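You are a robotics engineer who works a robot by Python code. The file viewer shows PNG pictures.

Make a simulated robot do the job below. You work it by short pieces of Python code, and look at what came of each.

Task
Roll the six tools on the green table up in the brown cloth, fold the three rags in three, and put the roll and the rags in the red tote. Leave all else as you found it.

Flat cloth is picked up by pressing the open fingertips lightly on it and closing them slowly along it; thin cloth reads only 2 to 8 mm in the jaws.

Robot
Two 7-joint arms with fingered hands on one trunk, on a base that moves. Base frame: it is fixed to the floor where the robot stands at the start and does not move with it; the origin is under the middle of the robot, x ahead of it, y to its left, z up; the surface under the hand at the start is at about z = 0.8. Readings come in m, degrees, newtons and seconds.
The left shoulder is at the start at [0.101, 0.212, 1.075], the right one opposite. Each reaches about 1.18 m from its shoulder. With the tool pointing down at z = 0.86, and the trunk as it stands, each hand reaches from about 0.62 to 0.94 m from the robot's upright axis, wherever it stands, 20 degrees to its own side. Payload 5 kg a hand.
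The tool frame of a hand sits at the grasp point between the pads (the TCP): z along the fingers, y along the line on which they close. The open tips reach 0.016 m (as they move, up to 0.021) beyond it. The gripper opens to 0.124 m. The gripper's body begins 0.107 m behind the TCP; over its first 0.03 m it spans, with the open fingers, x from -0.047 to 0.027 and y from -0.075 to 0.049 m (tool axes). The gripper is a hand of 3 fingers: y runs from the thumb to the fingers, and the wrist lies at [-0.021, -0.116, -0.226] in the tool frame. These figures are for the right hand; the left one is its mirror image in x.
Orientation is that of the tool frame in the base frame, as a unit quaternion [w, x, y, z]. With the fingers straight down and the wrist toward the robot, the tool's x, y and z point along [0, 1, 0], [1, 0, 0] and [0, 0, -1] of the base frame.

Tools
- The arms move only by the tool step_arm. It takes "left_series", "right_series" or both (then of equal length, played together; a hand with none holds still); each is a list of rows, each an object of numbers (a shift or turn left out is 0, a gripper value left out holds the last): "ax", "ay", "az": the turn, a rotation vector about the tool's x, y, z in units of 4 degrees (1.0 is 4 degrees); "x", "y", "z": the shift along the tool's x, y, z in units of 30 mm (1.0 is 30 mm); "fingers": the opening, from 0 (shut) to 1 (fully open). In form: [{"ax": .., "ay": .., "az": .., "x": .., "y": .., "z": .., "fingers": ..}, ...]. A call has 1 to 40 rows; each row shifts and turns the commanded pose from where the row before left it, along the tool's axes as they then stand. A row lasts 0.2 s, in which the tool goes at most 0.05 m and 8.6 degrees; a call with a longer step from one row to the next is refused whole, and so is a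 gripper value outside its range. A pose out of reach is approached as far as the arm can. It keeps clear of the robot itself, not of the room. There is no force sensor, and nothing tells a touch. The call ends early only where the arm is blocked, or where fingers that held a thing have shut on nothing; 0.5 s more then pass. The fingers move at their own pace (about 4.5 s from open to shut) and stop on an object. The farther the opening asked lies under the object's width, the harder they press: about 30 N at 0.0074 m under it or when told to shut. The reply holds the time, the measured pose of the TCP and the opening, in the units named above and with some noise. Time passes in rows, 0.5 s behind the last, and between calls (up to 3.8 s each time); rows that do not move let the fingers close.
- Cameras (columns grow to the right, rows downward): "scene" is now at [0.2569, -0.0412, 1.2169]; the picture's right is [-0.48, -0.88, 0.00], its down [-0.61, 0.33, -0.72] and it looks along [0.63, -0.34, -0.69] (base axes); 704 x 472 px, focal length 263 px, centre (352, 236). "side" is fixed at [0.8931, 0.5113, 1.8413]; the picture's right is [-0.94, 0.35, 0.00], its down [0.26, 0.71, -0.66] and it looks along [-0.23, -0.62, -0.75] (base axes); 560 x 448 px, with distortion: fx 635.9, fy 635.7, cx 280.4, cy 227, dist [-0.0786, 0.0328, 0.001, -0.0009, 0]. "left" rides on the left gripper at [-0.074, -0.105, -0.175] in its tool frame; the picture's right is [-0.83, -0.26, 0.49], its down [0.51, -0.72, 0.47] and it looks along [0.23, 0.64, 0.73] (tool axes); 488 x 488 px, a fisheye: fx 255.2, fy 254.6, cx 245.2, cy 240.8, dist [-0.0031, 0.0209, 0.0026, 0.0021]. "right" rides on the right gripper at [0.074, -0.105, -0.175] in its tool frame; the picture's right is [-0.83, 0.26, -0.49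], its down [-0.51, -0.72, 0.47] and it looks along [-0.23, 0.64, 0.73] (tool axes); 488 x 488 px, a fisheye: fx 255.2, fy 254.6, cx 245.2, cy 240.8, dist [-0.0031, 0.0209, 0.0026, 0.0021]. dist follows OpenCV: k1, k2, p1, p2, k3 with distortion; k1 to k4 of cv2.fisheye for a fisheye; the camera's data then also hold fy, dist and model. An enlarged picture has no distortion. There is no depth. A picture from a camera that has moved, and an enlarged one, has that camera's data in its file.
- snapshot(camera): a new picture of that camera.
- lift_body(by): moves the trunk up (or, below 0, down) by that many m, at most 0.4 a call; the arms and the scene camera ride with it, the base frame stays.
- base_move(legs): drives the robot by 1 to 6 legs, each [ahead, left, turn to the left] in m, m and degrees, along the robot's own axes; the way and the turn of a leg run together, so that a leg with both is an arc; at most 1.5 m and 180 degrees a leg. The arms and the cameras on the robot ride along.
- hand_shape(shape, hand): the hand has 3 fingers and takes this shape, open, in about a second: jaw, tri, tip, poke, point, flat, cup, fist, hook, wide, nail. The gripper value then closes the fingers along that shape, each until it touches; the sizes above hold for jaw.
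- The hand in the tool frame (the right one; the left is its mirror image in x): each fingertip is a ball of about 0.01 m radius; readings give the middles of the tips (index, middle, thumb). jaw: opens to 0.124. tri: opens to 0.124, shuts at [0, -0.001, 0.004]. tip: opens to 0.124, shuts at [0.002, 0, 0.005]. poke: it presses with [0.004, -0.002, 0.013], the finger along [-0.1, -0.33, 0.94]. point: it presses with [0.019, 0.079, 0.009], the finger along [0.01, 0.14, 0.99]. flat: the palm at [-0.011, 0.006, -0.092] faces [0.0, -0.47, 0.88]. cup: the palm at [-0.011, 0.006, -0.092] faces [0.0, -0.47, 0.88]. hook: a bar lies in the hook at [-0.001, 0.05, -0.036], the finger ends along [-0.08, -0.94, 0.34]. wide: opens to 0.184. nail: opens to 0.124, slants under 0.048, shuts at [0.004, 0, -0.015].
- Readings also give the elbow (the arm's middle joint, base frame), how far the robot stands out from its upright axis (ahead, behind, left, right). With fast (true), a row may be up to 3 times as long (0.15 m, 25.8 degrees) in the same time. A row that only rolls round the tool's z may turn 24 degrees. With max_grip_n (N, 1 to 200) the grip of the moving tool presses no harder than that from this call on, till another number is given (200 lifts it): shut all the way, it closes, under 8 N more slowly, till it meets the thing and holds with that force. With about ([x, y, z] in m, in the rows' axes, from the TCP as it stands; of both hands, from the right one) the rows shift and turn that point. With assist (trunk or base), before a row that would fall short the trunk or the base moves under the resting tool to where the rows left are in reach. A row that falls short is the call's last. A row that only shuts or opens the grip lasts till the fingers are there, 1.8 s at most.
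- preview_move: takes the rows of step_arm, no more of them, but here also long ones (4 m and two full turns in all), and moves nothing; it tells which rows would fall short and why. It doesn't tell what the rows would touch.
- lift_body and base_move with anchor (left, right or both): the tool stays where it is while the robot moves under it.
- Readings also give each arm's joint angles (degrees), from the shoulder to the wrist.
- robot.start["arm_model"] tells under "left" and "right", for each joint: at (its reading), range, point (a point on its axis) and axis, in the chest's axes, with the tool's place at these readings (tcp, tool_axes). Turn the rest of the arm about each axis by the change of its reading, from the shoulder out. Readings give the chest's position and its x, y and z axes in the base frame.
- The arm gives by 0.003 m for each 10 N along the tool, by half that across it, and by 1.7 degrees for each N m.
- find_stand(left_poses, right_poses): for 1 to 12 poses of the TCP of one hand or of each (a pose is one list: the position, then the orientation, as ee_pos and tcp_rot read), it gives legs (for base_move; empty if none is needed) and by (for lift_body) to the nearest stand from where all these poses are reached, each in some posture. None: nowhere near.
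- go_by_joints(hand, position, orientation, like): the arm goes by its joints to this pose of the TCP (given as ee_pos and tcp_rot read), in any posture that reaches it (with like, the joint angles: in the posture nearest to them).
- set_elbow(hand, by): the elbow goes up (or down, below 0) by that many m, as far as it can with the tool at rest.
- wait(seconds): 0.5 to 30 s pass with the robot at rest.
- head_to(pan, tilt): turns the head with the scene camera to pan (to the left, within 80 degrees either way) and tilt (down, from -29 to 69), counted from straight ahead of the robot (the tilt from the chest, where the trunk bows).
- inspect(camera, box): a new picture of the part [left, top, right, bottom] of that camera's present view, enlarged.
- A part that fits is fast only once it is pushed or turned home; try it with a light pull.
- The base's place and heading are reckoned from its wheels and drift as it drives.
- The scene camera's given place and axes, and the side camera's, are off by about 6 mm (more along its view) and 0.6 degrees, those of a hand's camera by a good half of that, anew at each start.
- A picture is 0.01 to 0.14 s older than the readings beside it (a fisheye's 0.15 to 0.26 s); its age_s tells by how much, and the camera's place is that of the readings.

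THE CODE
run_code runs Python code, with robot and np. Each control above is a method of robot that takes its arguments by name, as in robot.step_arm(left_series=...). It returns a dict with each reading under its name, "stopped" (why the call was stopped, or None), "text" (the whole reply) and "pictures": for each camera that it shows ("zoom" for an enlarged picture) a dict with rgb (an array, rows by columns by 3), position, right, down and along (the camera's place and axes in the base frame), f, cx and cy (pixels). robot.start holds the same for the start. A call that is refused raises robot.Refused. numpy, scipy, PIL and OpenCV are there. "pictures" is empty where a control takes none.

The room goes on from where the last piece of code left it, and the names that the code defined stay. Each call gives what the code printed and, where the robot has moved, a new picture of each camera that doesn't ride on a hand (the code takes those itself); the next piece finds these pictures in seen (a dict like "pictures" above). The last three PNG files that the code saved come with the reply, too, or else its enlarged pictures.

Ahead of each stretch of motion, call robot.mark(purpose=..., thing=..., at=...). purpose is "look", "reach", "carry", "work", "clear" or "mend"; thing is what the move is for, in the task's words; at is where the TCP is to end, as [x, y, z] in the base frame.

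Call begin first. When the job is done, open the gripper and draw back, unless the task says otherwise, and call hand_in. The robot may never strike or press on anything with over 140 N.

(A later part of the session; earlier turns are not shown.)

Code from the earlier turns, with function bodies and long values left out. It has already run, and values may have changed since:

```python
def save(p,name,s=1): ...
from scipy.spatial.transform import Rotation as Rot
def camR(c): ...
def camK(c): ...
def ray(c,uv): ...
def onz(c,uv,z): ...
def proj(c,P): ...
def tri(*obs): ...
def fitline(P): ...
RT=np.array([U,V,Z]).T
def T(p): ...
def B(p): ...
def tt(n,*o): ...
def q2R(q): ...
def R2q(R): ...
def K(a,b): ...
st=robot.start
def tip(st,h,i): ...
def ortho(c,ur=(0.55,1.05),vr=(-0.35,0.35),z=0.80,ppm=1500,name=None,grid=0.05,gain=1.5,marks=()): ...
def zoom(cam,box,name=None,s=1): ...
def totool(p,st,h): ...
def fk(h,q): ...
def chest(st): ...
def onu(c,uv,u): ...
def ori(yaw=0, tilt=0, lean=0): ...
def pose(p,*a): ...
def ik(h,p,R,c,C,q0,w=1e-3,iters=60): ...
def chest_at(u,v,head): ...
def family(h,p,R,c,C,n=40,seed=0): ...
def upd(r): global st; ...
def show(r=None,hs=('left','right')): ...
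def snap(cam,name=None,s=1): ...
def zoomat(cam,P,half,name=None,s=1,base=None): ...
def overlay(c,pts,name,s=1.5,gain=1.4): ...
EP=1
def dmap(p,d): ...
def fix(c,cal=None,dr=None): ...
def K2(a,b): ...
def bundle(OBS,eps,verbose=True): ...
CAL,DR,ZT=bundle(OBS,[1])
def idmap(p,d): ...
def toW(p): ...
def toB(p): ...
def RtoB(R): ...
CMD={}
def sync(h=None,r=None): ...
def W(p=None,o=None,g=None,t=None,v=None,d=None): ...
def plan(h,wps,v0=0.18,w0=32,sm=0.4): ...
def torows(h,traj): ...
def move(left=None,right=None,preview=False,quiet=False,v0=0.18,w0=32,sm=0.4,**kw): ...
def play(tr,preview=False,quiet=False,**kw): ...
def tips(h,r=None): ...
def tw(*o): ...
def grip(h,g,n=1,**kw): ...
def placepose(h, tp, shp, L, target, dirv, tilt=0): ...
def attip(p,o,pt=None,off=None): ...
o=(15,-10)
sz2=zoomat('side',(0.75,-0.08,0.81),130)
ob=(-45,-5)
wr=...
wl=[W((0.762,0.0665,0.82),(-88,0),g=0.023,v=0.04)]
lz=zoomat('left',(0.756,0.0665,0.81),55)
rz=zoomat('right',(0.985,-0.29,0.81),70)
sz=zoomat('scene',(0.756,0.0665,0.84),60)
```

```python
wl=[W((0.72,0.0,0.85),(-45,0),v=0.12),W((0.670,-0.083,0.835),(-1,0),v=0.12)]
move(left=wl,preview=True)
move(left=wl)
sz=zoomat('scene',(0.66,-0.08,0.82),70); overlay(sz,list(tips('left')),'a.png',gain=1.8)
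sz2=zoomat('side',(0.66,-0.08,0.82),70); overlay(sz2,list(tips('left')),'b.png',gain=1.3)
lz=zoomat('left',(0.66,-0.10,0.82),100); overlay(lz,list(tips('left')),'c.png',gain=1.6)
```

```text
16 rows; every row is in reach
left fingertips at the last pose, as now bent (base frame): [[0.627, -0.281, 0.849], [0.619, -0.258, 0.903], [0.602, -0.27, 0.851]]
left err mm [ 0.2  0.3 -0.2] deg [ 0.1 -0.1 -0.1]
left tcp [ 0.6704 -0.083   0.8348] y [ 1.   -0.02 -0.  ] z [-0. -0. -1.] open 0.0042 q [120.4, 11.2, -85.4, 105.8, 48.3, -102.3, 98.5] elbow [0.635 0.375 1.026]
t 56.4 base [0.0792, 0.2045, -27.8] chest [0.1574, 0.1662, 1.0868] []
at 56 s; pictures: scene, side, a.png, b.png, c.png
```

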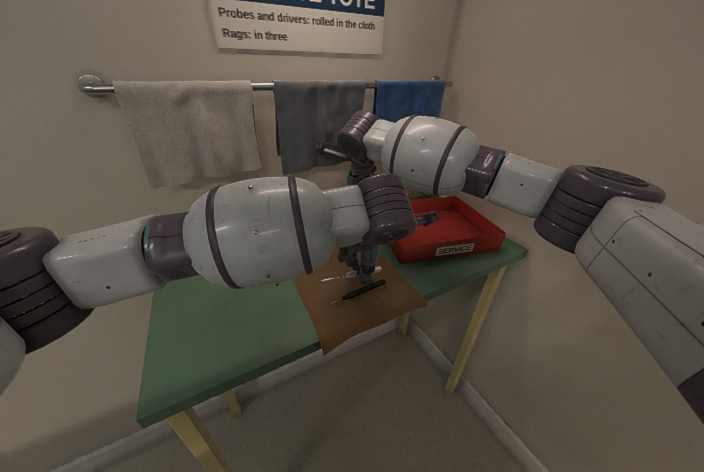

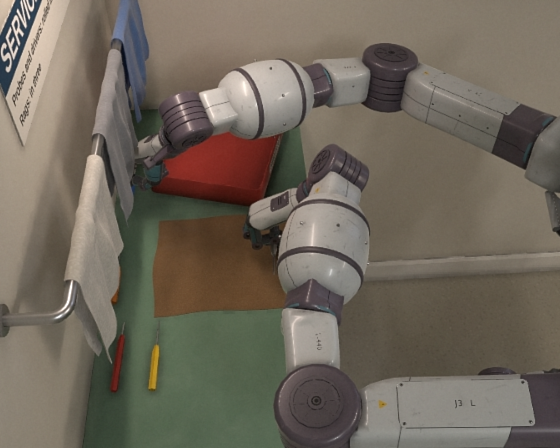

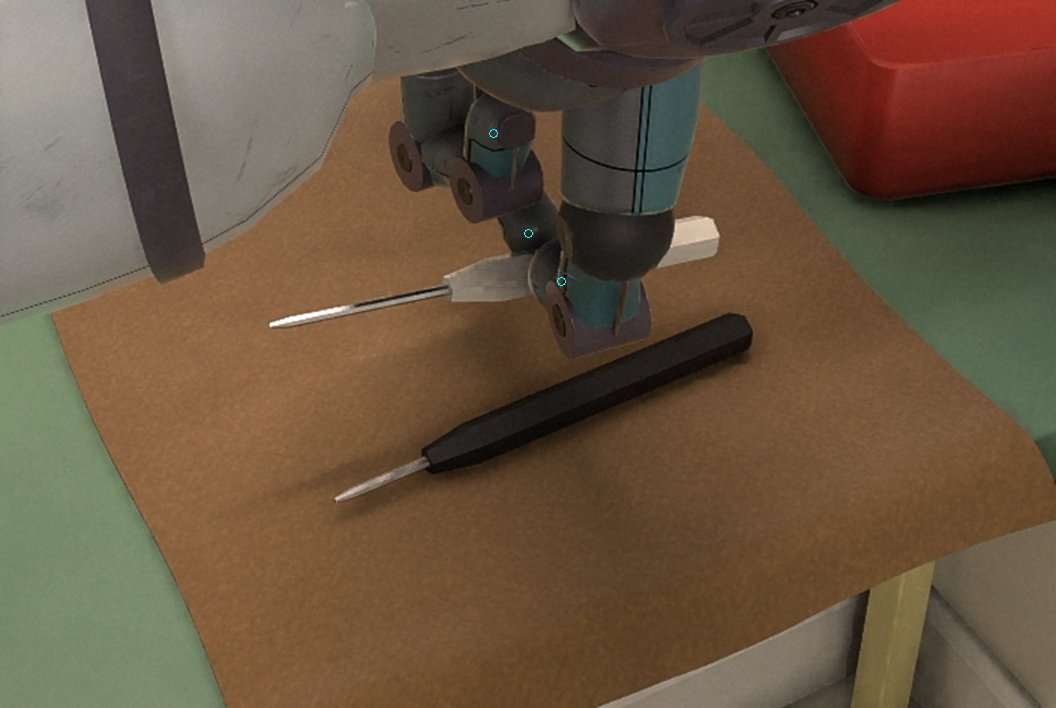

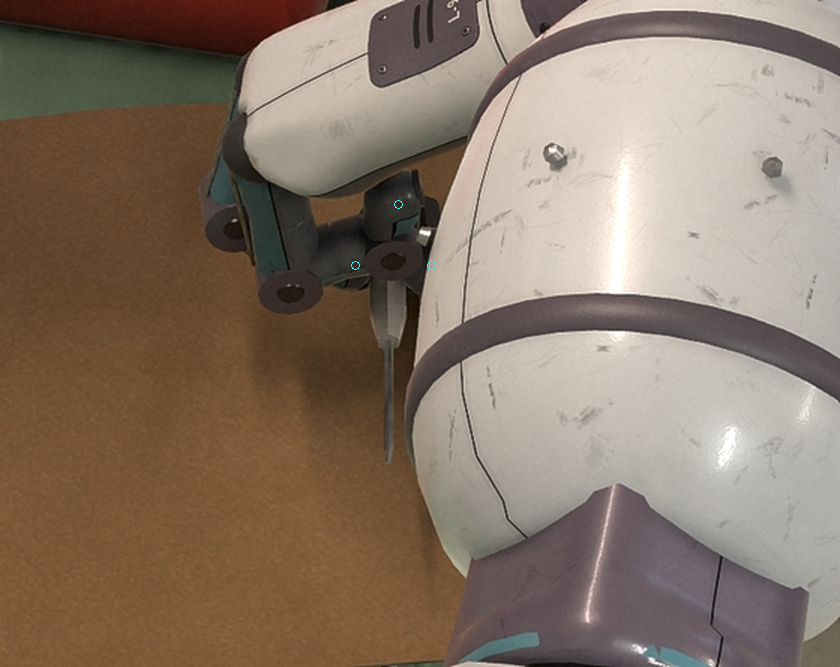

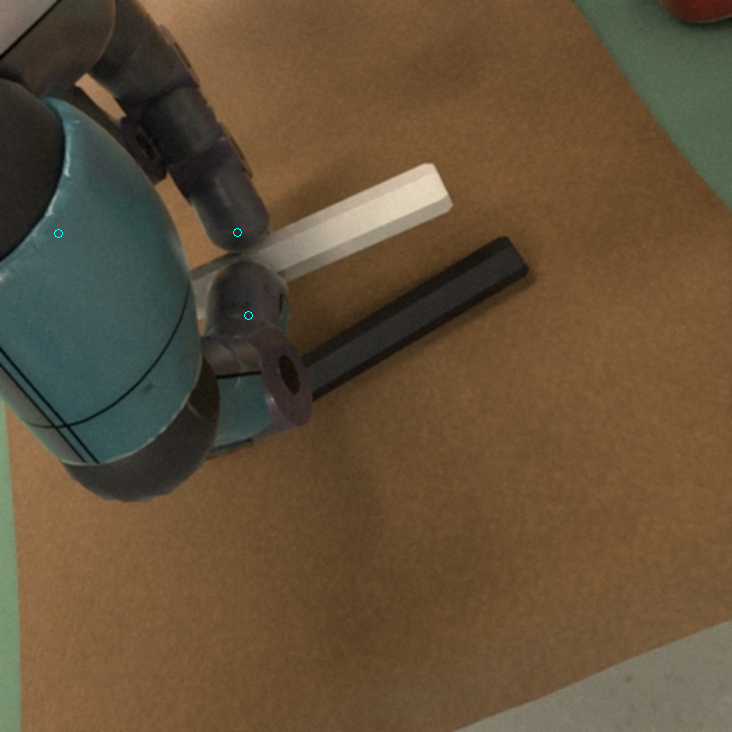

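```python
tp,e=tw((sz,K(270,326)),(sz2,K(389,462))); shp,e2=tw((sz,K(449,290)),(sz2,K(390,343))); print(tp,e,shp,e2)
bt=T(onz(fix(sz),K(335,500),0.8068)); bb=T(onz(fix(sz),K(738,335),0.8068)); print(bt,bb)
def placepose(h,tp,shp,L,target,dirvec):
    p=toW(CMD[h][0]); R=RT.T@Rot.from_euler('z',DR[EP][2]).as_matrix()@CMD[h][1]
    d=(tp-shp)/np.linalg.norm(tp-shp); mid=tp-d*L/2
    dz=np.arctan2(dirvec[1],dirvec[0])-np.arctan2(d[1],d[0]); dz=(dz+np.pi)%(2*np.pi)-np.pi
    Rz=Rot.from_euler('z',dz).as_matrix()
    print('turn',np.degrees(dz).round(1),'pitch',np.degrees(np.arcsin(d[2])).round(1),'mid-tcp',mid-p)
    return np.array(target)-Rz@(mid-p),RT@Rz@R
ub=np.interp(-0.07,[bb[1],bt[1]],[bb[0],bt[0]]); print(ub)
pp,RR=placepose('left',tp,shp,0.145,(ub+0.0145,-0.070,0.8195),bt-bb); print(pp)
```

```text
[ 0.675  -0.002   0.8524] [0.0003 0.0003] [ 0.6718 -0.0569  0.8464] [0.0004 0.0004]
[ 0.6468 -0.0082  0.8068] [ 0.652  -0.1494  0.8068]
0.6490874681422257
turn 5.5 pitch 6.3 mid-tcp [0.0007 0.009  0.0095]
[ 0.6637 -0.079   0.81  ]
at 56 s; pictures: none, as the robot has not moved
```

```python
pp[2]=0.813
move(left=[W(pp,RR,v=0.035)],quiet=True)
grip('left',0.022)
robot.mark(purpose="reach",thing="the yellow tool",at=[float(x) for x in toB((0.904,0.157,0.798))])
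wl=[W(d=(0,0,0.03),v=0.08),W((0.80,0.07,0.87),(0,3),v=0.2),W((0.9035,0.157,0.85),(-2,4),v=0.18),W((0.9035,0.157,0.823),v=0.06)]
move(left=wl)
sz=zoomat('scene',(0.66,-0.08,0.82),70); overlay(sz,[],'a.png',gain=1.8)
sz2=zoomat('scene',(0.90,0.15,0.81),45); overlay(sz2,list(tips('left')),'b.png',gain=1.8)
lz=zoomat('left',(0.90,0.13,0.81),90); overlay(lz,list(tips('left'))+[(0.9008,0.0599,0.8045),(0.9025,0.115,0.8045),(0.9679,0.059,0.8045)],'c.png',gain=1.6)
```

```text
left open 0.021 [[-0.0048, 0.0213, -0.0137], [0.0128, -0.005, -0.0571], [-0.0024, -0.0219, -0.0164]] err [ 0.3 -0.5  0.3]
left err mm [-0.9  0.4 -0.5] deg [ 0.1 -0.3 -0.2]
left tcp [0.903  0.1568 0.8225] y [ 1.   -0.03  0.07] z [ 0.07 -0.01 -1.  ] open 0.021 q [122.2, 37.7, -88.4, 98.6, 47.2, -76.5, 75.2] elbow [0.602 0.592 1.046]
t 62.8 base [0.0792, 0.2045, -27.8] chest [0.157, 0.1665, 1.0882] []
at 63 s; pictures: scene, side, a.png, b.png, c.png
```

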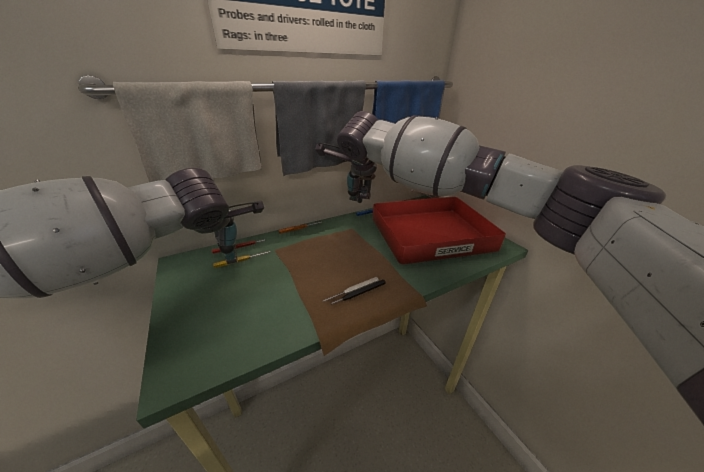

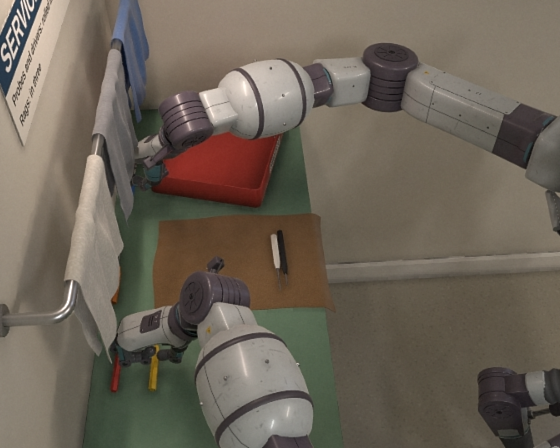

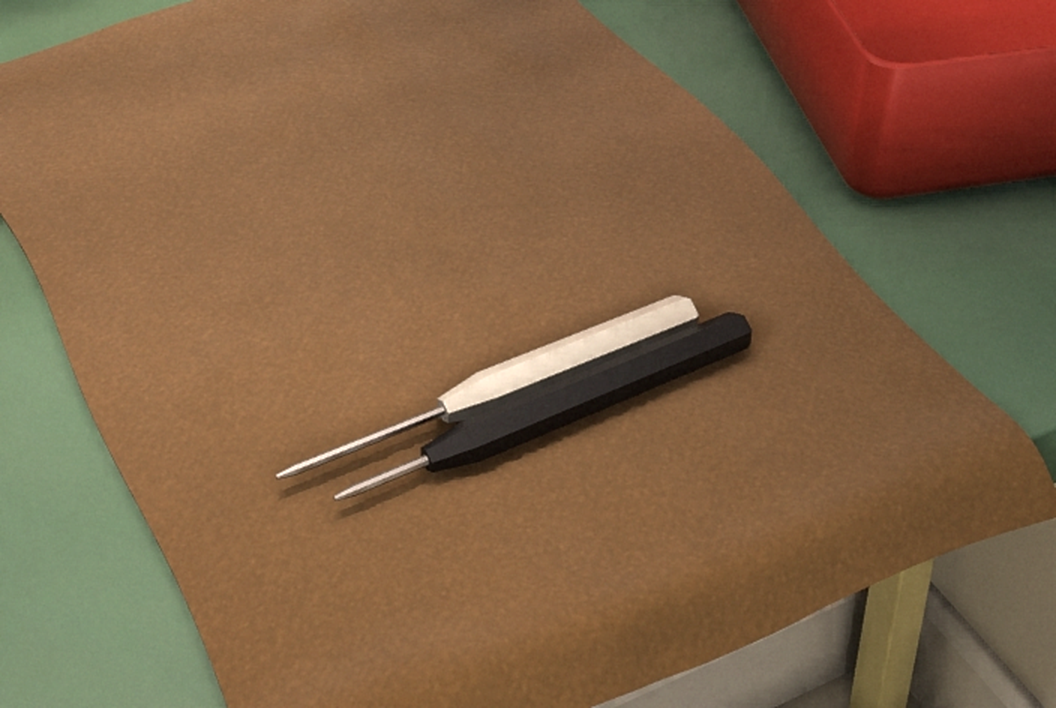

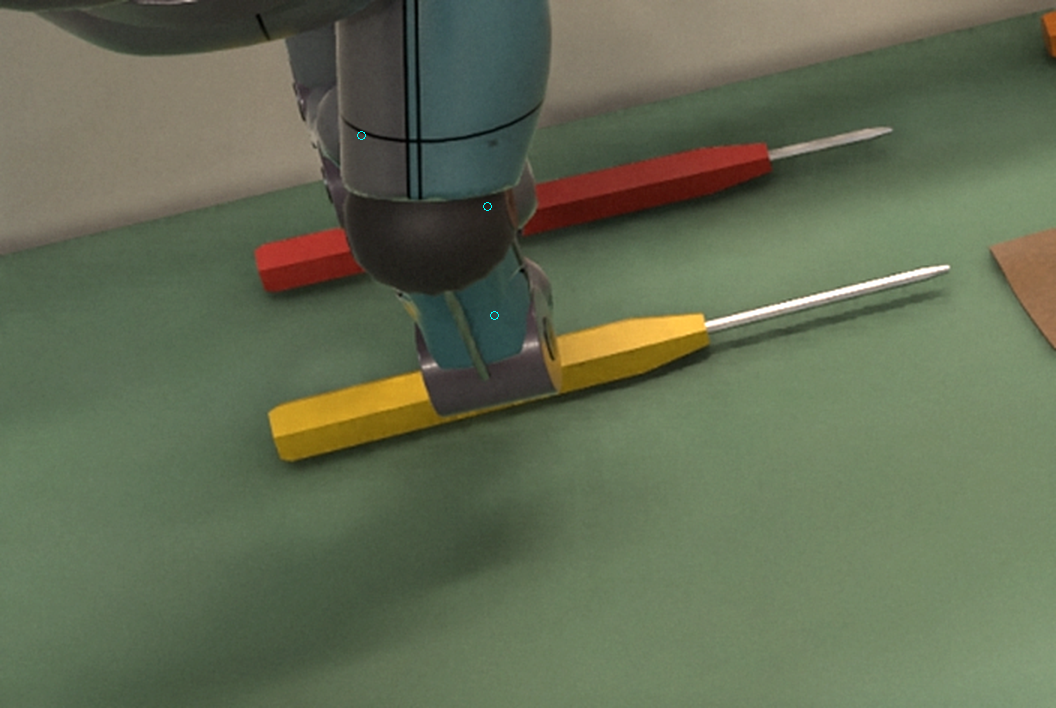

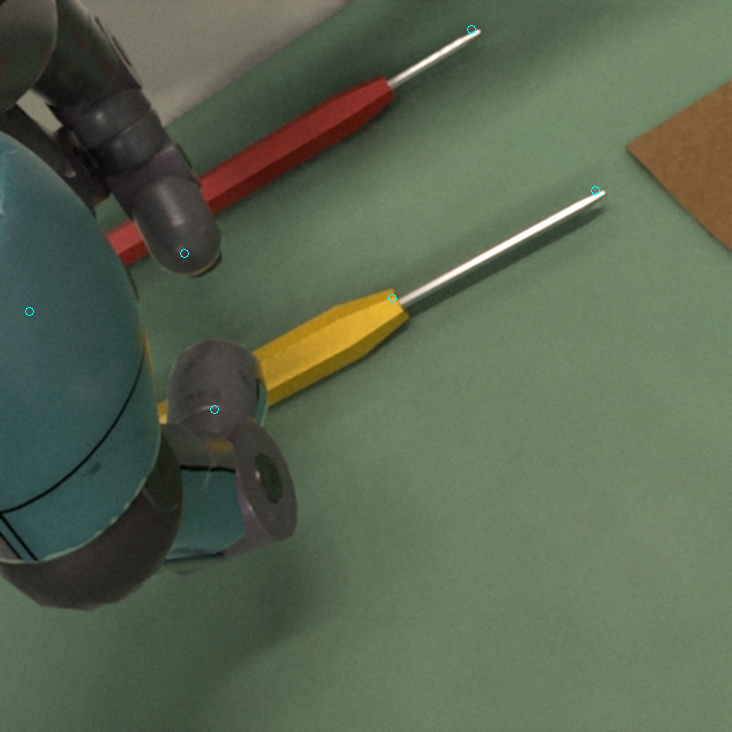

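```python
sz3=zoomat('side',(0.905,0.15,0.83),40); overlay(sz3,list(tips('left'))+[(0.9008,0.0599,0.8045),(0.9025,0.115,0.8045),(0.905,0.2,0.8045)],'a.png',gain=1.3)
print(tips('left'))
print(T(onz(fix(sz2),K(949,268),0.8045)),T(onz(fix(sz2),K(708,328),0.8045)),T(onz(fix(sz2),K(277,434),0.8045)))
print(T(onz(fix(sz2),K(892,130),0.8045)),T(onz(fix(sz2),K(770,157),0.8045)),T(onz(fix(sz2),K(261,269),0.8045)))
```

```text
[[0.9228 0.152  0.8376]
 [0.8942 0.1708 0.8791]
 [0.8796 0.1558 0.8374]]
[0.9009 0.0594 0.8045] [0.9022 0.1141 0.8045] [0.905  0.2045 0.8045]
[0.9668 0.0581 0.8045] [0.968  0.0878 0.8045] [0.9732 0.2031 0.8045]
at 63 s; pictures: a.png
```

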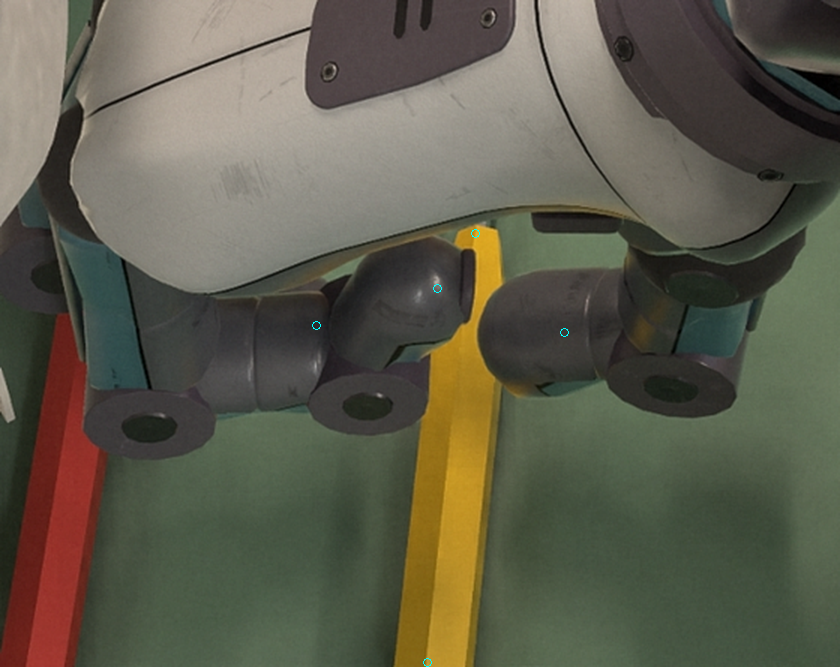

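```python
move(left=[W((0.9003,0.156,0.812),(-2,3),v=0.04),W((0.9003,0.156,0.7985),v=0.03)],max_grip_n=5)
grip('left',0.0)
robot.mark(purpose="carry",thing="the yellow tool",at=[float(x) for x in toB((0.678,-0.07,0.813))])
move(left=[W(d=(0,0,0.015),v=0.03),W(d=(-0.015,-0.01,0.03),v=0.08)],quiet=True); print(st['left_opening'])
if st['left_opening']>0.002:
    move(left=[W((0.70,-0.045,0.85),(2,0),v=0.16),W((0.680,-0.068,0.835),v=0.08)])
sz=zoomat('scene',(0.66,-0.08,0.82),70); overlay(sz,[],'a.png',gain=1.8)
lz=zoomat('left',(0.66,-0.12,0.82),100); overlay(lz,[],'b.png',gain=1.6)
```

```text
left err mm [-0.1 -0.3 -0.6] deg [-0.1 -0.1 -0.3]
left tcp [0.9006 0.1552 0.7979] y [ 1.   -0.03  0.05] z [ 0.05 -0.   -1.  ] open 0.021 q [121.5, 37.5, -89.7, 98.2, 46.8, -75.4, 76.1] elbow [0.603 0.59  1.038]
t 64.4 base [0.0792, 0.2045, -27.8] chest [0.1576, 0.1661, 1.0863] []
left open 0.0024 [[-0.007, 0.0104, -0.0135], [0.0137, -0.0034, -0.0644], [-0.0028, -0.016, -0.0158]] err [-0.3 -0.1 -0.2]
0.0024
left err mm [-0.4 -0.3  0.3] deg [ 0.1 -0.1  0. ]
left tcp [ 0.6797 -0.0687  0.8353] y [ 1.    0.03 -0.  ] z [-0. -0. -1.] open 0.0024 q [123.4, 12.6, -88.2, 105.9, 51.1, -101.2, 102.0] elbow [0.639 0.386 1.048]
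t 70.7 base [0.0792, 0.2045, -27.8] chest [0.1573, 0.1662, 1.0866] []
at 71 s; pictures: scene, side, a.png, b.png
```

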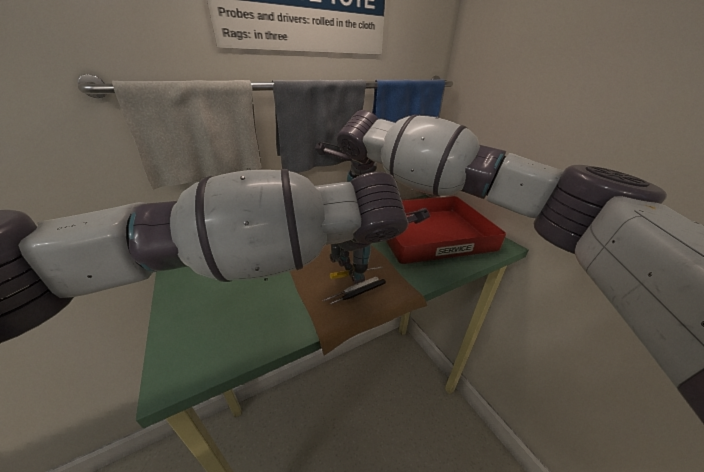

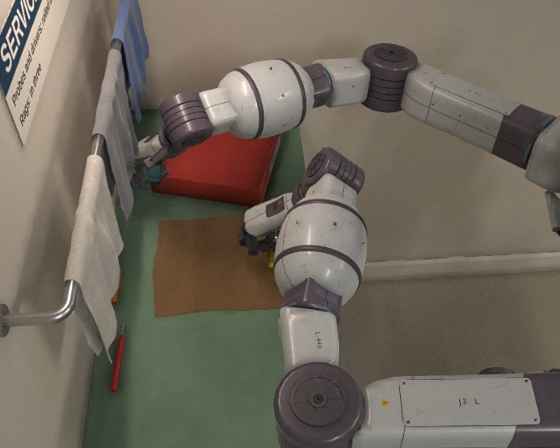

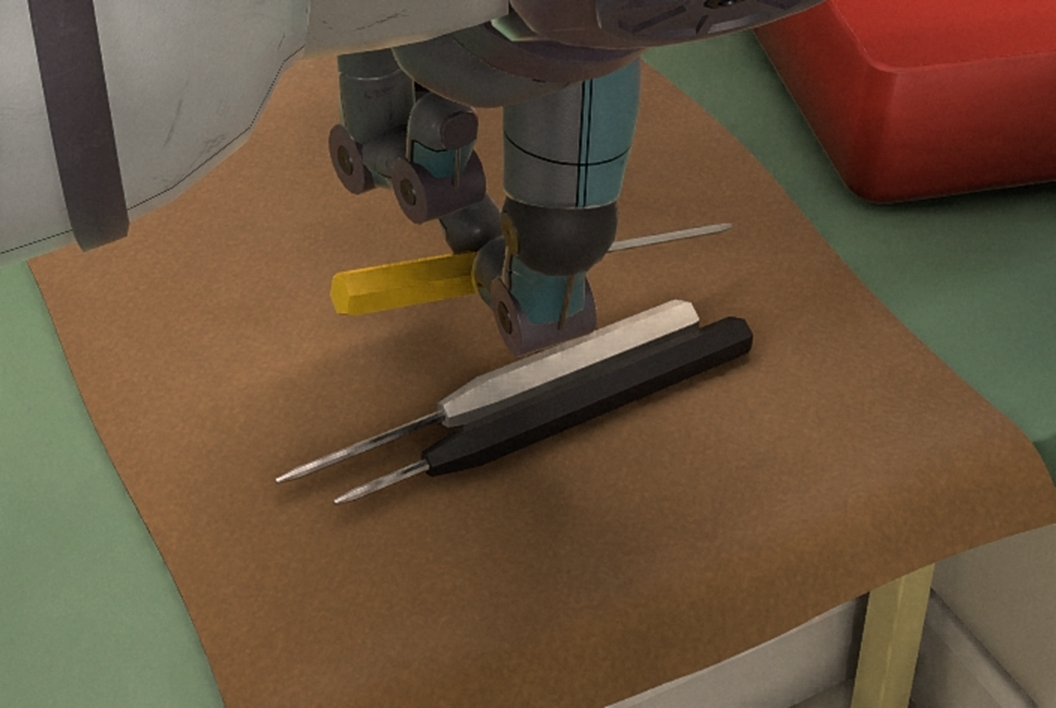

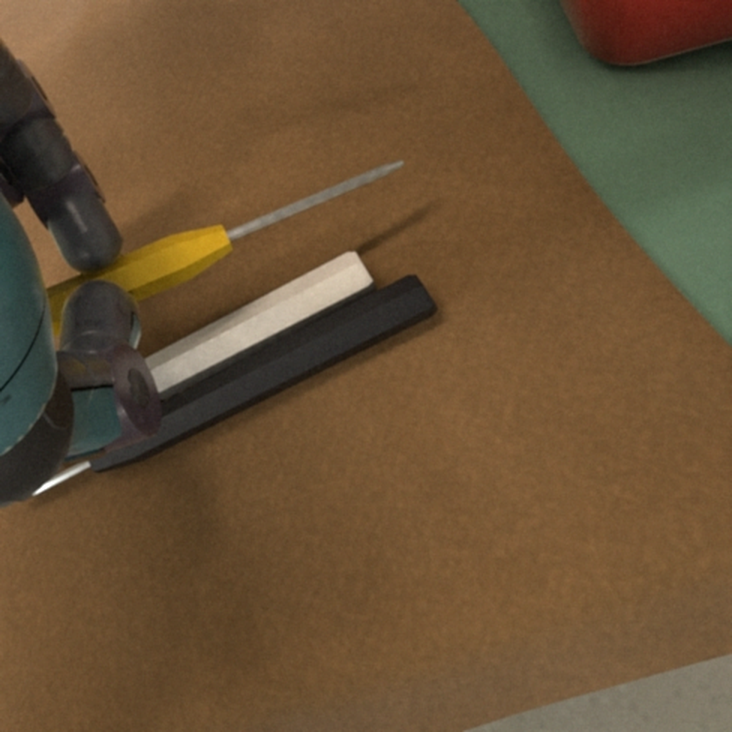

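```python
sz2=zoomat('side',(0.68,-0.06,0.83),50); overlay(sz2,[],'a.png',gain=1.3)
tp,e=tw((sz,K(732,227)),(lz,K(403,162))); print(tp,e)
print('shoulder ray at z',[T(onz(fix(lz),K(226,238),z)) for z in (0.838,0.842)])
print('butt',[T(onz(fix(sz),K(339,293),z)) for z in (0.842,0.846,0.85)])
wt=T(onz(fix(sz),K(276,482),0.8068)); wb=T(onz(fix(sz),K(686,317),0.8068)); print(wt,wb)
print('black butt by hand cam',T(onz(fix(lz),K(427,296),0.8068)),'white',T(onz(fix(lz),K(364,270),0.8068)))
```

```text
[ 0.6837 -0.1656  0.8237] [0.0013 0.0013]
shoulder ray at z [array([ 0.6809, -0.1114,  0.838 ]), array([ 0.6785, -0.1122,  0.842 ])]
butt [array([ 0.6914, -0.0305,  0.842 ]), array([ 0.6871, -0.0287,  0.846 ]), array([ 0.6829, -0.027 ,  0.85  ])]
[0.6619 0.0037 0.8068] [ 0.6677 -0.1402  0.8068]
black butt by hand cam [ 0.6531 -0.1521  0.8068] white [ 0.668  -0.1404  0.8068]
at 71 s; pictures: a.png
```

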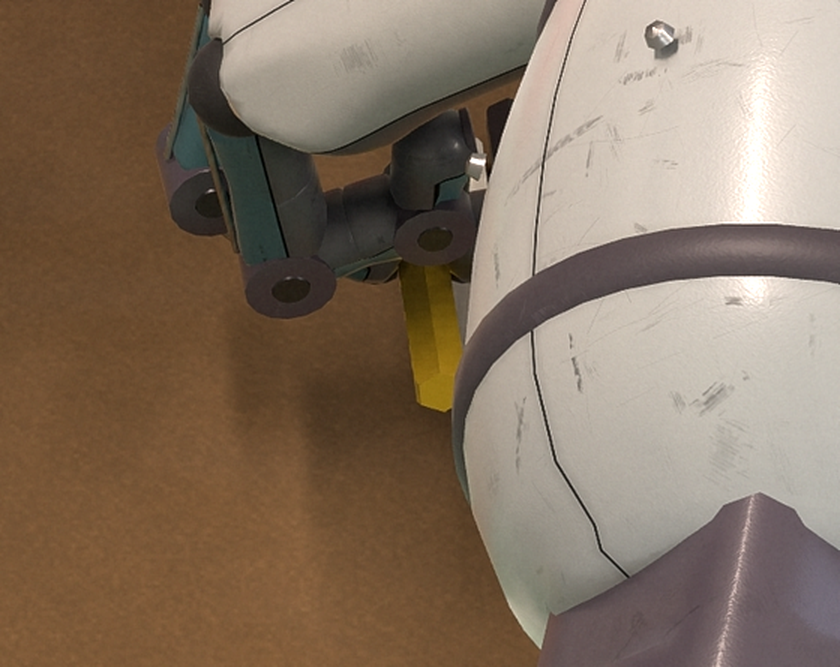

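```python
bu,e=tw((sz,K(339,293)),(sz2,K(440,390))); print(bu,e,np.linalg.norm(bu-tp))
def placepose(h,tp,bu,target,dirvec,frac=1.0):
    # lay the held tool (tip tp, butt bu) with its middle at target, pointing along dirvec
    p=toW(CMD[h][0]); R=RT.T@Rot.from_euler('z',DR[EP][2]).as_matrix()@CMD[h][1]
    d=(tp-bu)/np.linalg.norm(tp-bu); mid=(tp+bu)/2; w=np.array(dirvec,float); w/=np.linalg.norm(w)
    ax=np.cross(d,w); ax=ax/np.linalg.norm(ax)*np.arccos(d@w); ax[:2]*=frac; Rz=Rot.from_rotvec(ax).as_matrix()
    print('turn',np.degrees(ax).round(1),'mid-tcp',mid-p)
    return np.array(target)-Rz@(mid-p),RT@Rz@R
uw=np.interp(-0.09,[wb[1],wt[1]],[wb[0],wt[0]])
pp,RR=placepose('left',tp,bu,(uw+0.0145,-0.091,0.819),wb-wt,0.7); print(pp)
pp[2]=max(pp[2],0.813)
move(left=[W(pp,RR,v=0.035)],quiet=True)
grip('left',0.022)
robot.mark(purpose="clear",thing="the yellow tool",at=[float(x) for x in toB((0.72,0.27,0.89))])
move(left=[W(d=(0,0,0.03),v=0.08),W((0.72,0.27,0.89),(0,0),v=0.22)])
sz=zoomat('scene',(0.66,-0.08,0.82),70); overlay(sz,[],'a.png',gain=1.8)
sz2=zoomat('scene',(0.98,-0.28,0.83),35); overlay(sz2,list(tips('right')),'b.png',gain=2)
rz=zoomat('right',(0.985,-0.29,0.81),50); overlay(rz,list(tips('right'))+[(0.988,-0.26,0.8045),(0.988,-0.32,0.8045)],'c.png',gain=2)
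```

```text
[ 0.6784 -0.025   0.8541] [0.0002 0.0002] 0.14392912063286742
turn [-8.5 -0.3  0.2] mid-tcp [ 0.0011 -0.0273  0.0039]
[ 0.679  -0.0645  0.8111]
left open 0.0224 [[-0.0055, 0.0212, -0.0136], [0.0127, -0.0056, -0.0576], [-0.0029, -0.0223, -0.0168]] err [ 0.  -0.4  0. ]
left err mm [-0.8  0.2  0.6] deg [-0.2 -0.1 -0.2]
left tcp [0.7197 0.2699 0.8906] y [1. 0. 0.] z [ 0. -0. -1.] open 0.0227 q [126.0, 56.6, -83.2, 129.2, 56.6, -90.2, 82.3] elbow [0.52  0.725 1.075]
t 76.2 base [0.0792, 0.2044, -27.8] chest [0.1572, 0.1662, 1.0866] []
at 76 s; pictures: scene, side, a.png, b.png, c.png
```

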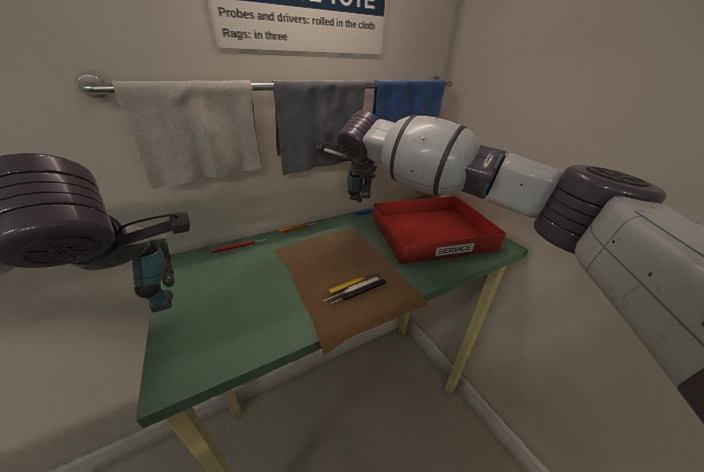

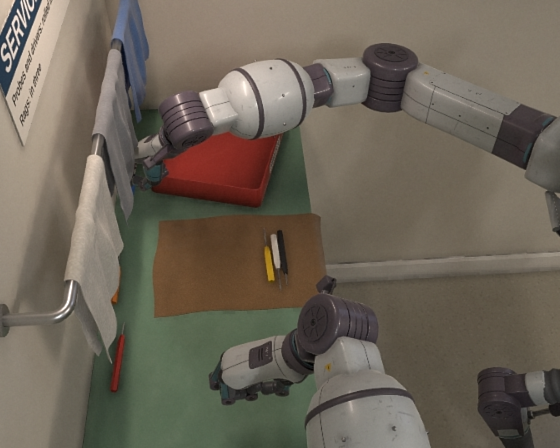

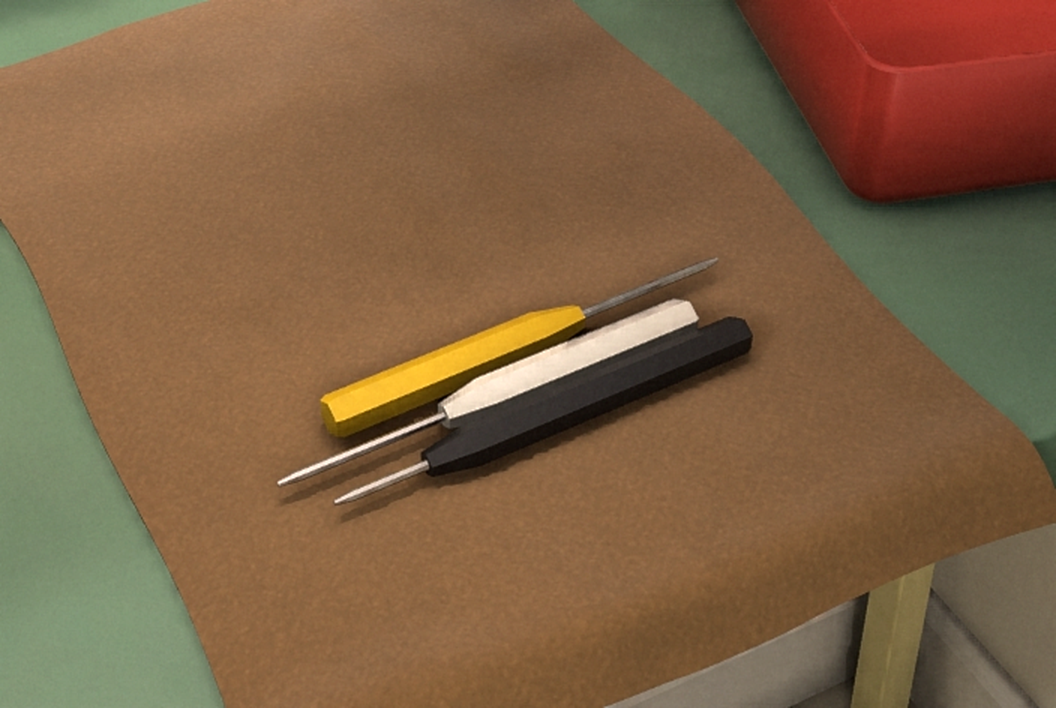

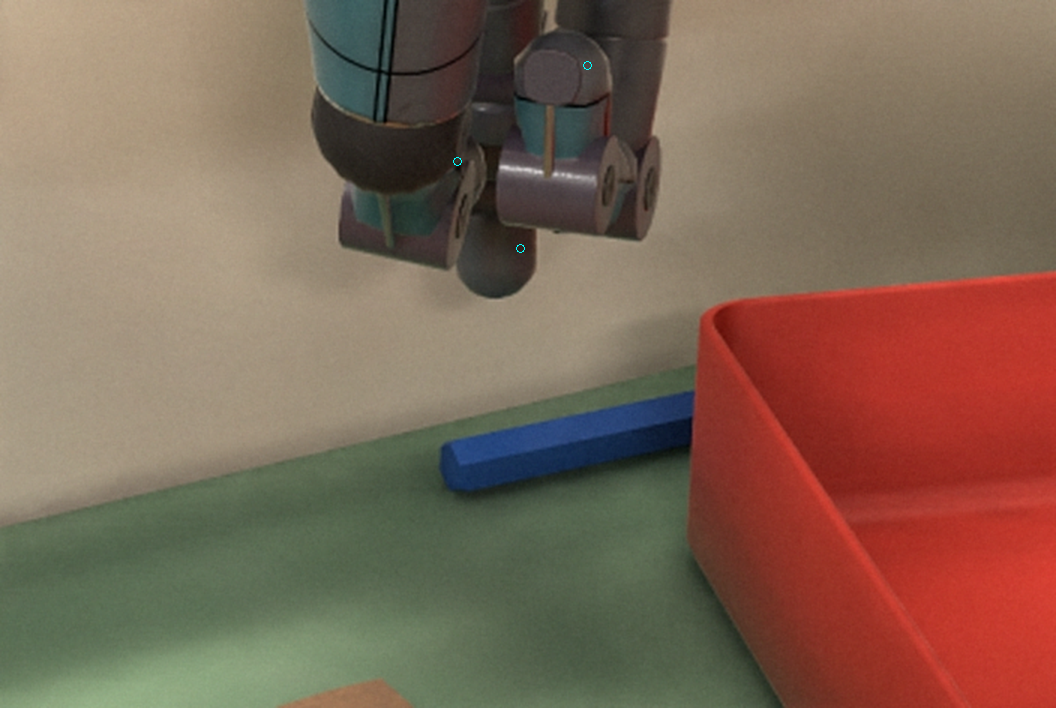

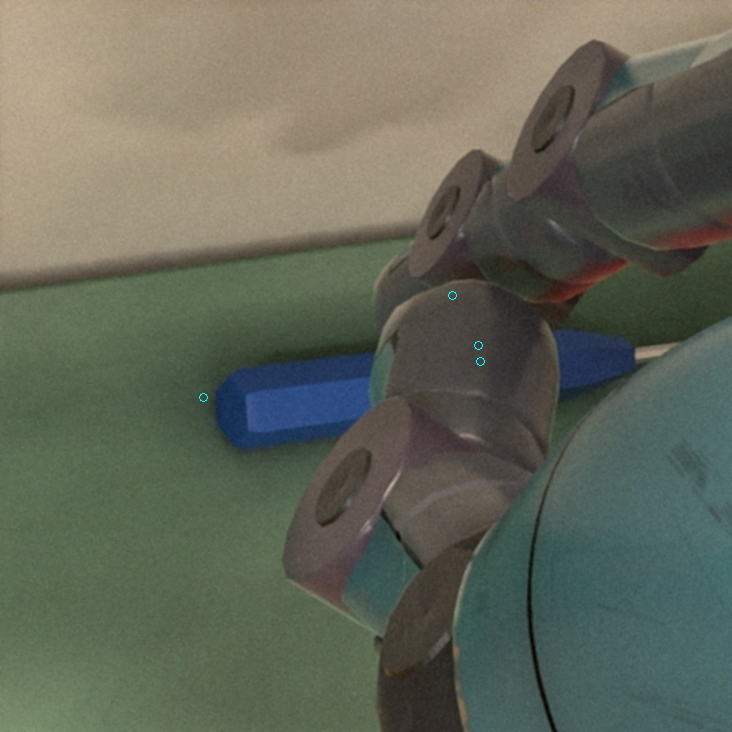

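```python
print('butt',tw((sz2,K(452,467)),(rz,K(232,408))),T(onz(fix(sz2),K(452,467),0.8045)),T(onz(fix(rz),K(232,408),0.8045)),'shoulder',T(onz(fix(rz),K(633,357),0.8045)))
print('tip',tw((sz2,K(497,259)),(rz,K(428,303))),tips('right')[0])
print('tip ray',[T(onz(fix(sz2),K(497,259),z)) for z in (0.862,0.864)])
print('tote corner',T(onz(fix(sz2),K(705,318),0.859)))
print('wall foot',T(onz(fix(rz),K(0,288),0.7975)),T(onz(fix(rz),K(400,236),0.7975)),T(onz(fix(sz2),K(0,526),0.7975)),T(onz(fix(sz2),K(695,366),0.7975)))
```

```text
butt (array([ 0.9839, -0.2606,  0.8079]), array([0.0016, 0.0016])) [ 0.9887 -0.2617  0.8045] [ 0.9851 -0.2645  0.8045] shoulder [ 0.9796 -0.3553  0.8045]
tip (array([ 0.9732, -0.2638,  0.8639]), array([0.0008, 0.0008])) [ 0.9735 -0.269   0.8646]
tip ray [array([ 0.9761, -0.2647,  0.862 ]), array([ 0.9723, -0.2625,  0.864 ])]
tote corner [ 0.9348 -0.2938  0.859 ]
wall foot [ 1.0166 -0.235   0.7975] [ 1.016  -0.3188  0.7975] [ 1.0212 -0.1611  0.7975] [ 1.0206 -0.3484  0.7975]
at 76 s; pictures: none, as the robot has not moved
```

```python
PT=np.array([0.0186,0.078,-0.0005]); ROFF=np.array([0,0.005,-0.001])
robot.mark(purpose="work",thing="the blue tool",at=[float(x) for x in toB(attip((0.945,-0.155,0.818),ob))])
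move(right=[W(attip((0.9848,-0.279,0.835),ob),ob,v=0.06),W(attip((0.9848,-0.279,0.818),ob),v=0.025)])
print(st['right_fingertips'],tips('right')[0]+ROFF)
sz2=zoomat('scene',(0.98,-0.27,0.82),30); overlay(sz2,[],'b.png',gain=2)
```

```text
right err mm [-0.3 -0.8  1.3] deg [-0.4  0.1 -0. ]
right tcp [ 0.9164 -0.2436  0.8266] y [ 0.7  -0.71 -0.08] z [-0.06  0.06 -1.  ] open 0.119 q [121.1, 37.9, -82.4, 74.3, 54.1, -81.8, 71.4] elbow [ 0.418 -0.344  1.042]
t 78.5 base [0.0792, 0.2045, -27.8] chest [0.1567, 0.1667, 1.0878] []
[[0.0191, 0.0786, -0.0018], [-0.014, -0.0079, -0.0705], [0.023, 0.037, -0.0325]] [ 0.9854 -0.2799  0.8211]
at 78 s; pictures: scene, side, b.png
```

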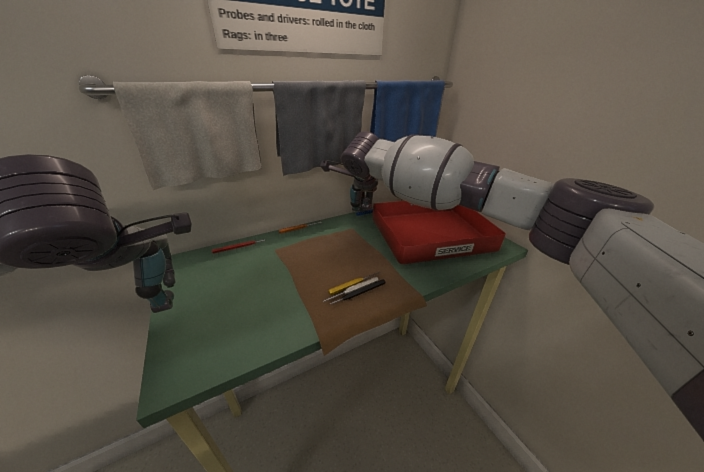

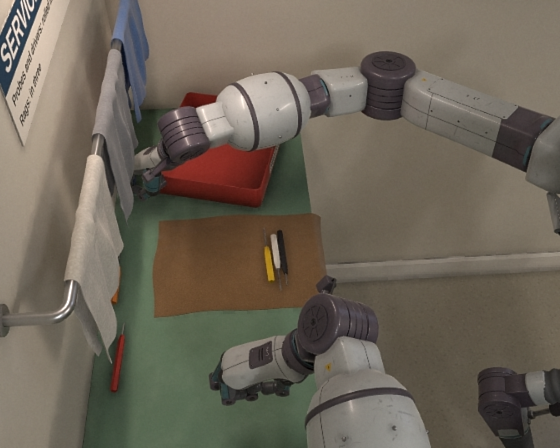

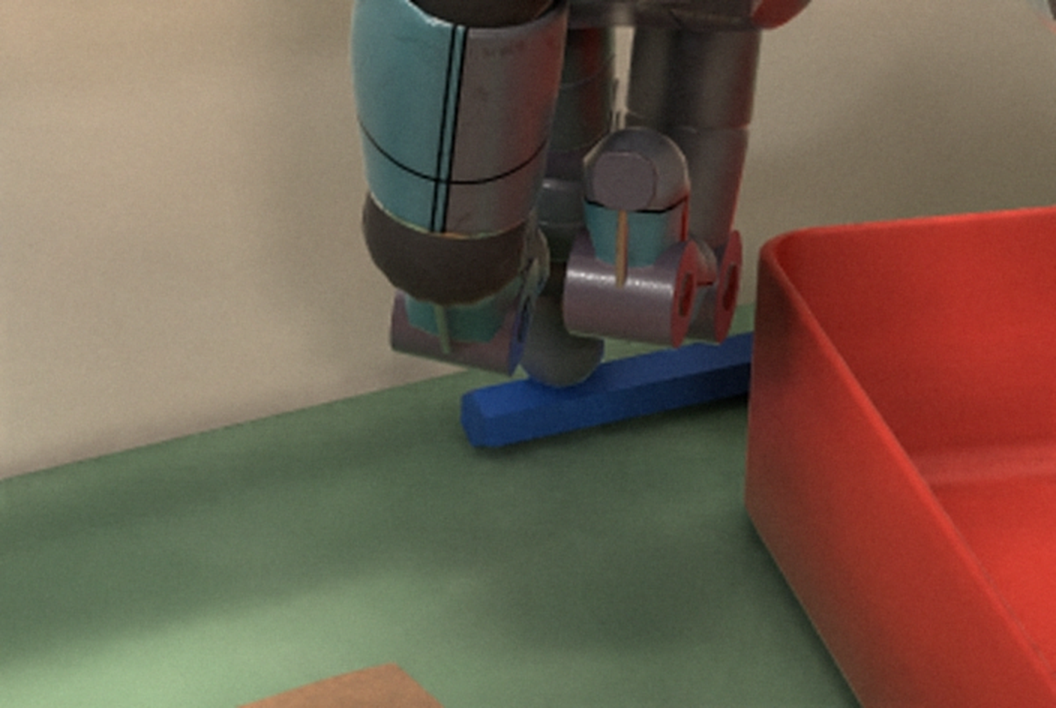

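```python
move(right=[W(attip((0.983,-0.24,0.8185),ob),v=0.045),W(attip((0.975,-0.21,0.8185),ob),v=0.045)])
print(st['right_fingertips'],tips('right')[0]+ROFF)
sz2=zoomat('scene',(0.98,-0.23,0.82),40); overlay(sz2,[],'b.png',gain=2)
```

```text
right err mm [ 0.  -0.7  1.2] deg [-0.5  0.1  0.1]
right tcp [ 0.9069 -0.1745  0.827 ] y [ 0.7  -0.71 -0.08] z [-0.05  0.06 -1.  ] open 0.119 q [121.1, 35.3, -82.7, 79.5, 53.1, -86.0, 78.0] elbow [ 0.432 -0.328  1.04 ]
t 80.8 base [0.0792, 0.2045, -27.8] chest [0.1568, 0.1666, 1.0875] []
[[0.0194, 0.0776, -0.0001], [-0.014, -0.0079, -0.0705], [0.023, 0.037, -0.0325]] [ 0.9753 -0.2099  0.8201]
at 81 s; pictures: scene, side, b.png
```

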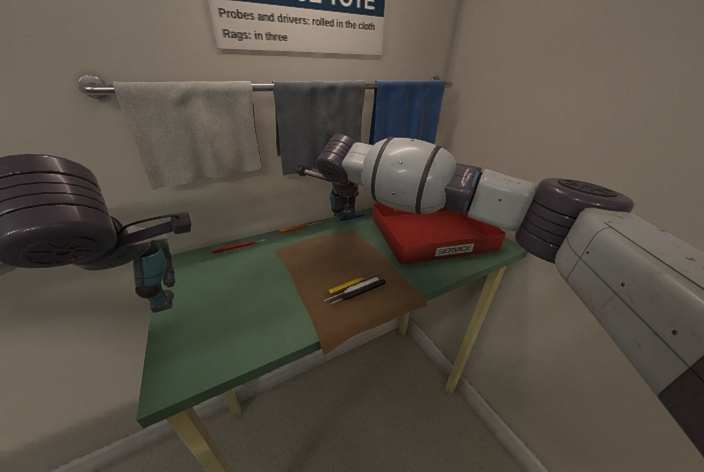

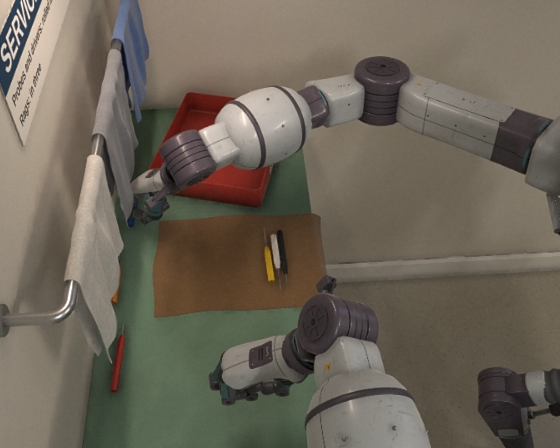

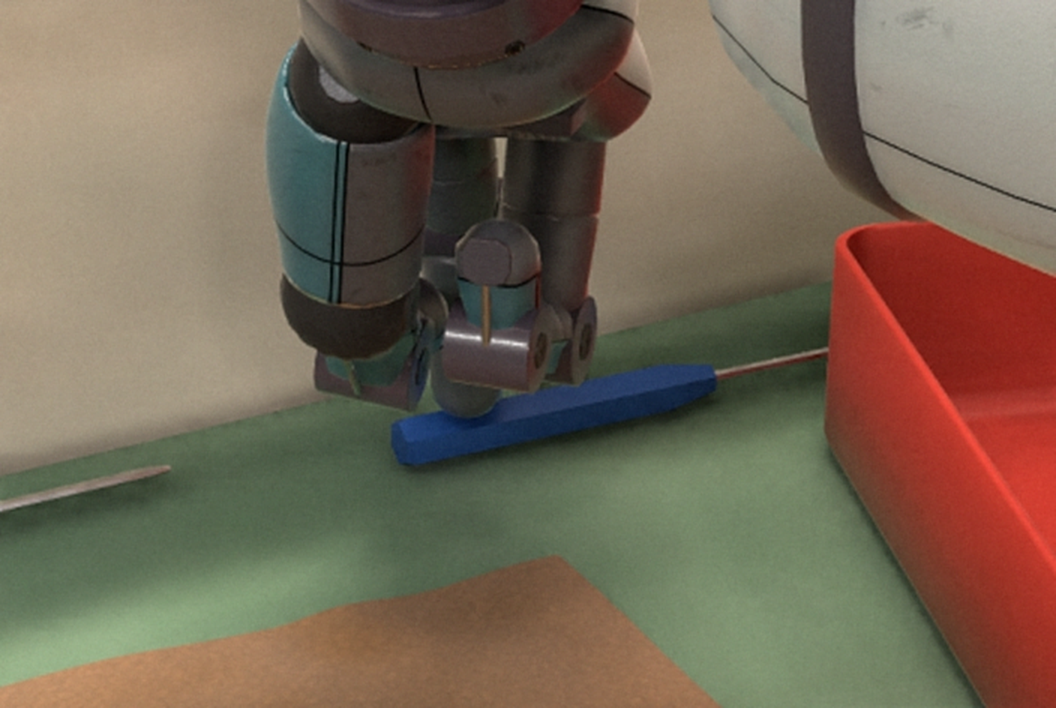

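```python
ob2=(-35,-3)
move(right=[W(attip((0.945,-0.160,0.8185),ob2),ob2,v=0.045)],quiet=True)
oo=(-5,5)
robot.mark(purpose="work",thing="the orange tool",at=[float(x) for x in toB(attip((0.96,-0.035,0.809),oo))])
move(right=[W(attip((0.945,-0.158,0.84),ob2),v=0.06),W(attip((0.995,-0.04,0.845),oo),oo,v=0.12),W(attip((1.002,-0.037,0.832),oo),v=0.04)])
print(tips('right')[0]+ROFF)
sz2=zoomat('scene',(0.97,-0.13,0.82),70); overlay(sz2,[tips('right')[0]+ROFF],'a.png',gain=2)
rz=zoomat('right',(0.995,-0.03,0.81),60); overlay(rz,[tips('right')[0],(0.994,0.012,0.8045),(0.9945,-0.077,0.8045)],'b.png',gain=2)
```

```text
right err mm [ 0.1 -0.  -0.8] deg [ 0.3  0.2 -0.1]
right tcp [ 0.9233 -0.0544  0.8249] y [ 0.99 -0.09  0.08] z [ 0.08 -0.   -1.  ] open 0.119 q [119.3, 35.2, -83.1, 87.8, 51.8, -64.4, 52.9] elbow [ 0.432 -0.327  1.026]
t 85.5 base [0.0792, 0.2045, -27.8] chest [0.1574, 0.166, 1.087] []
[ 1.0009 -0.0373  0.8299]
at 86 s; pictures: scene, side, a.png, b.png
```

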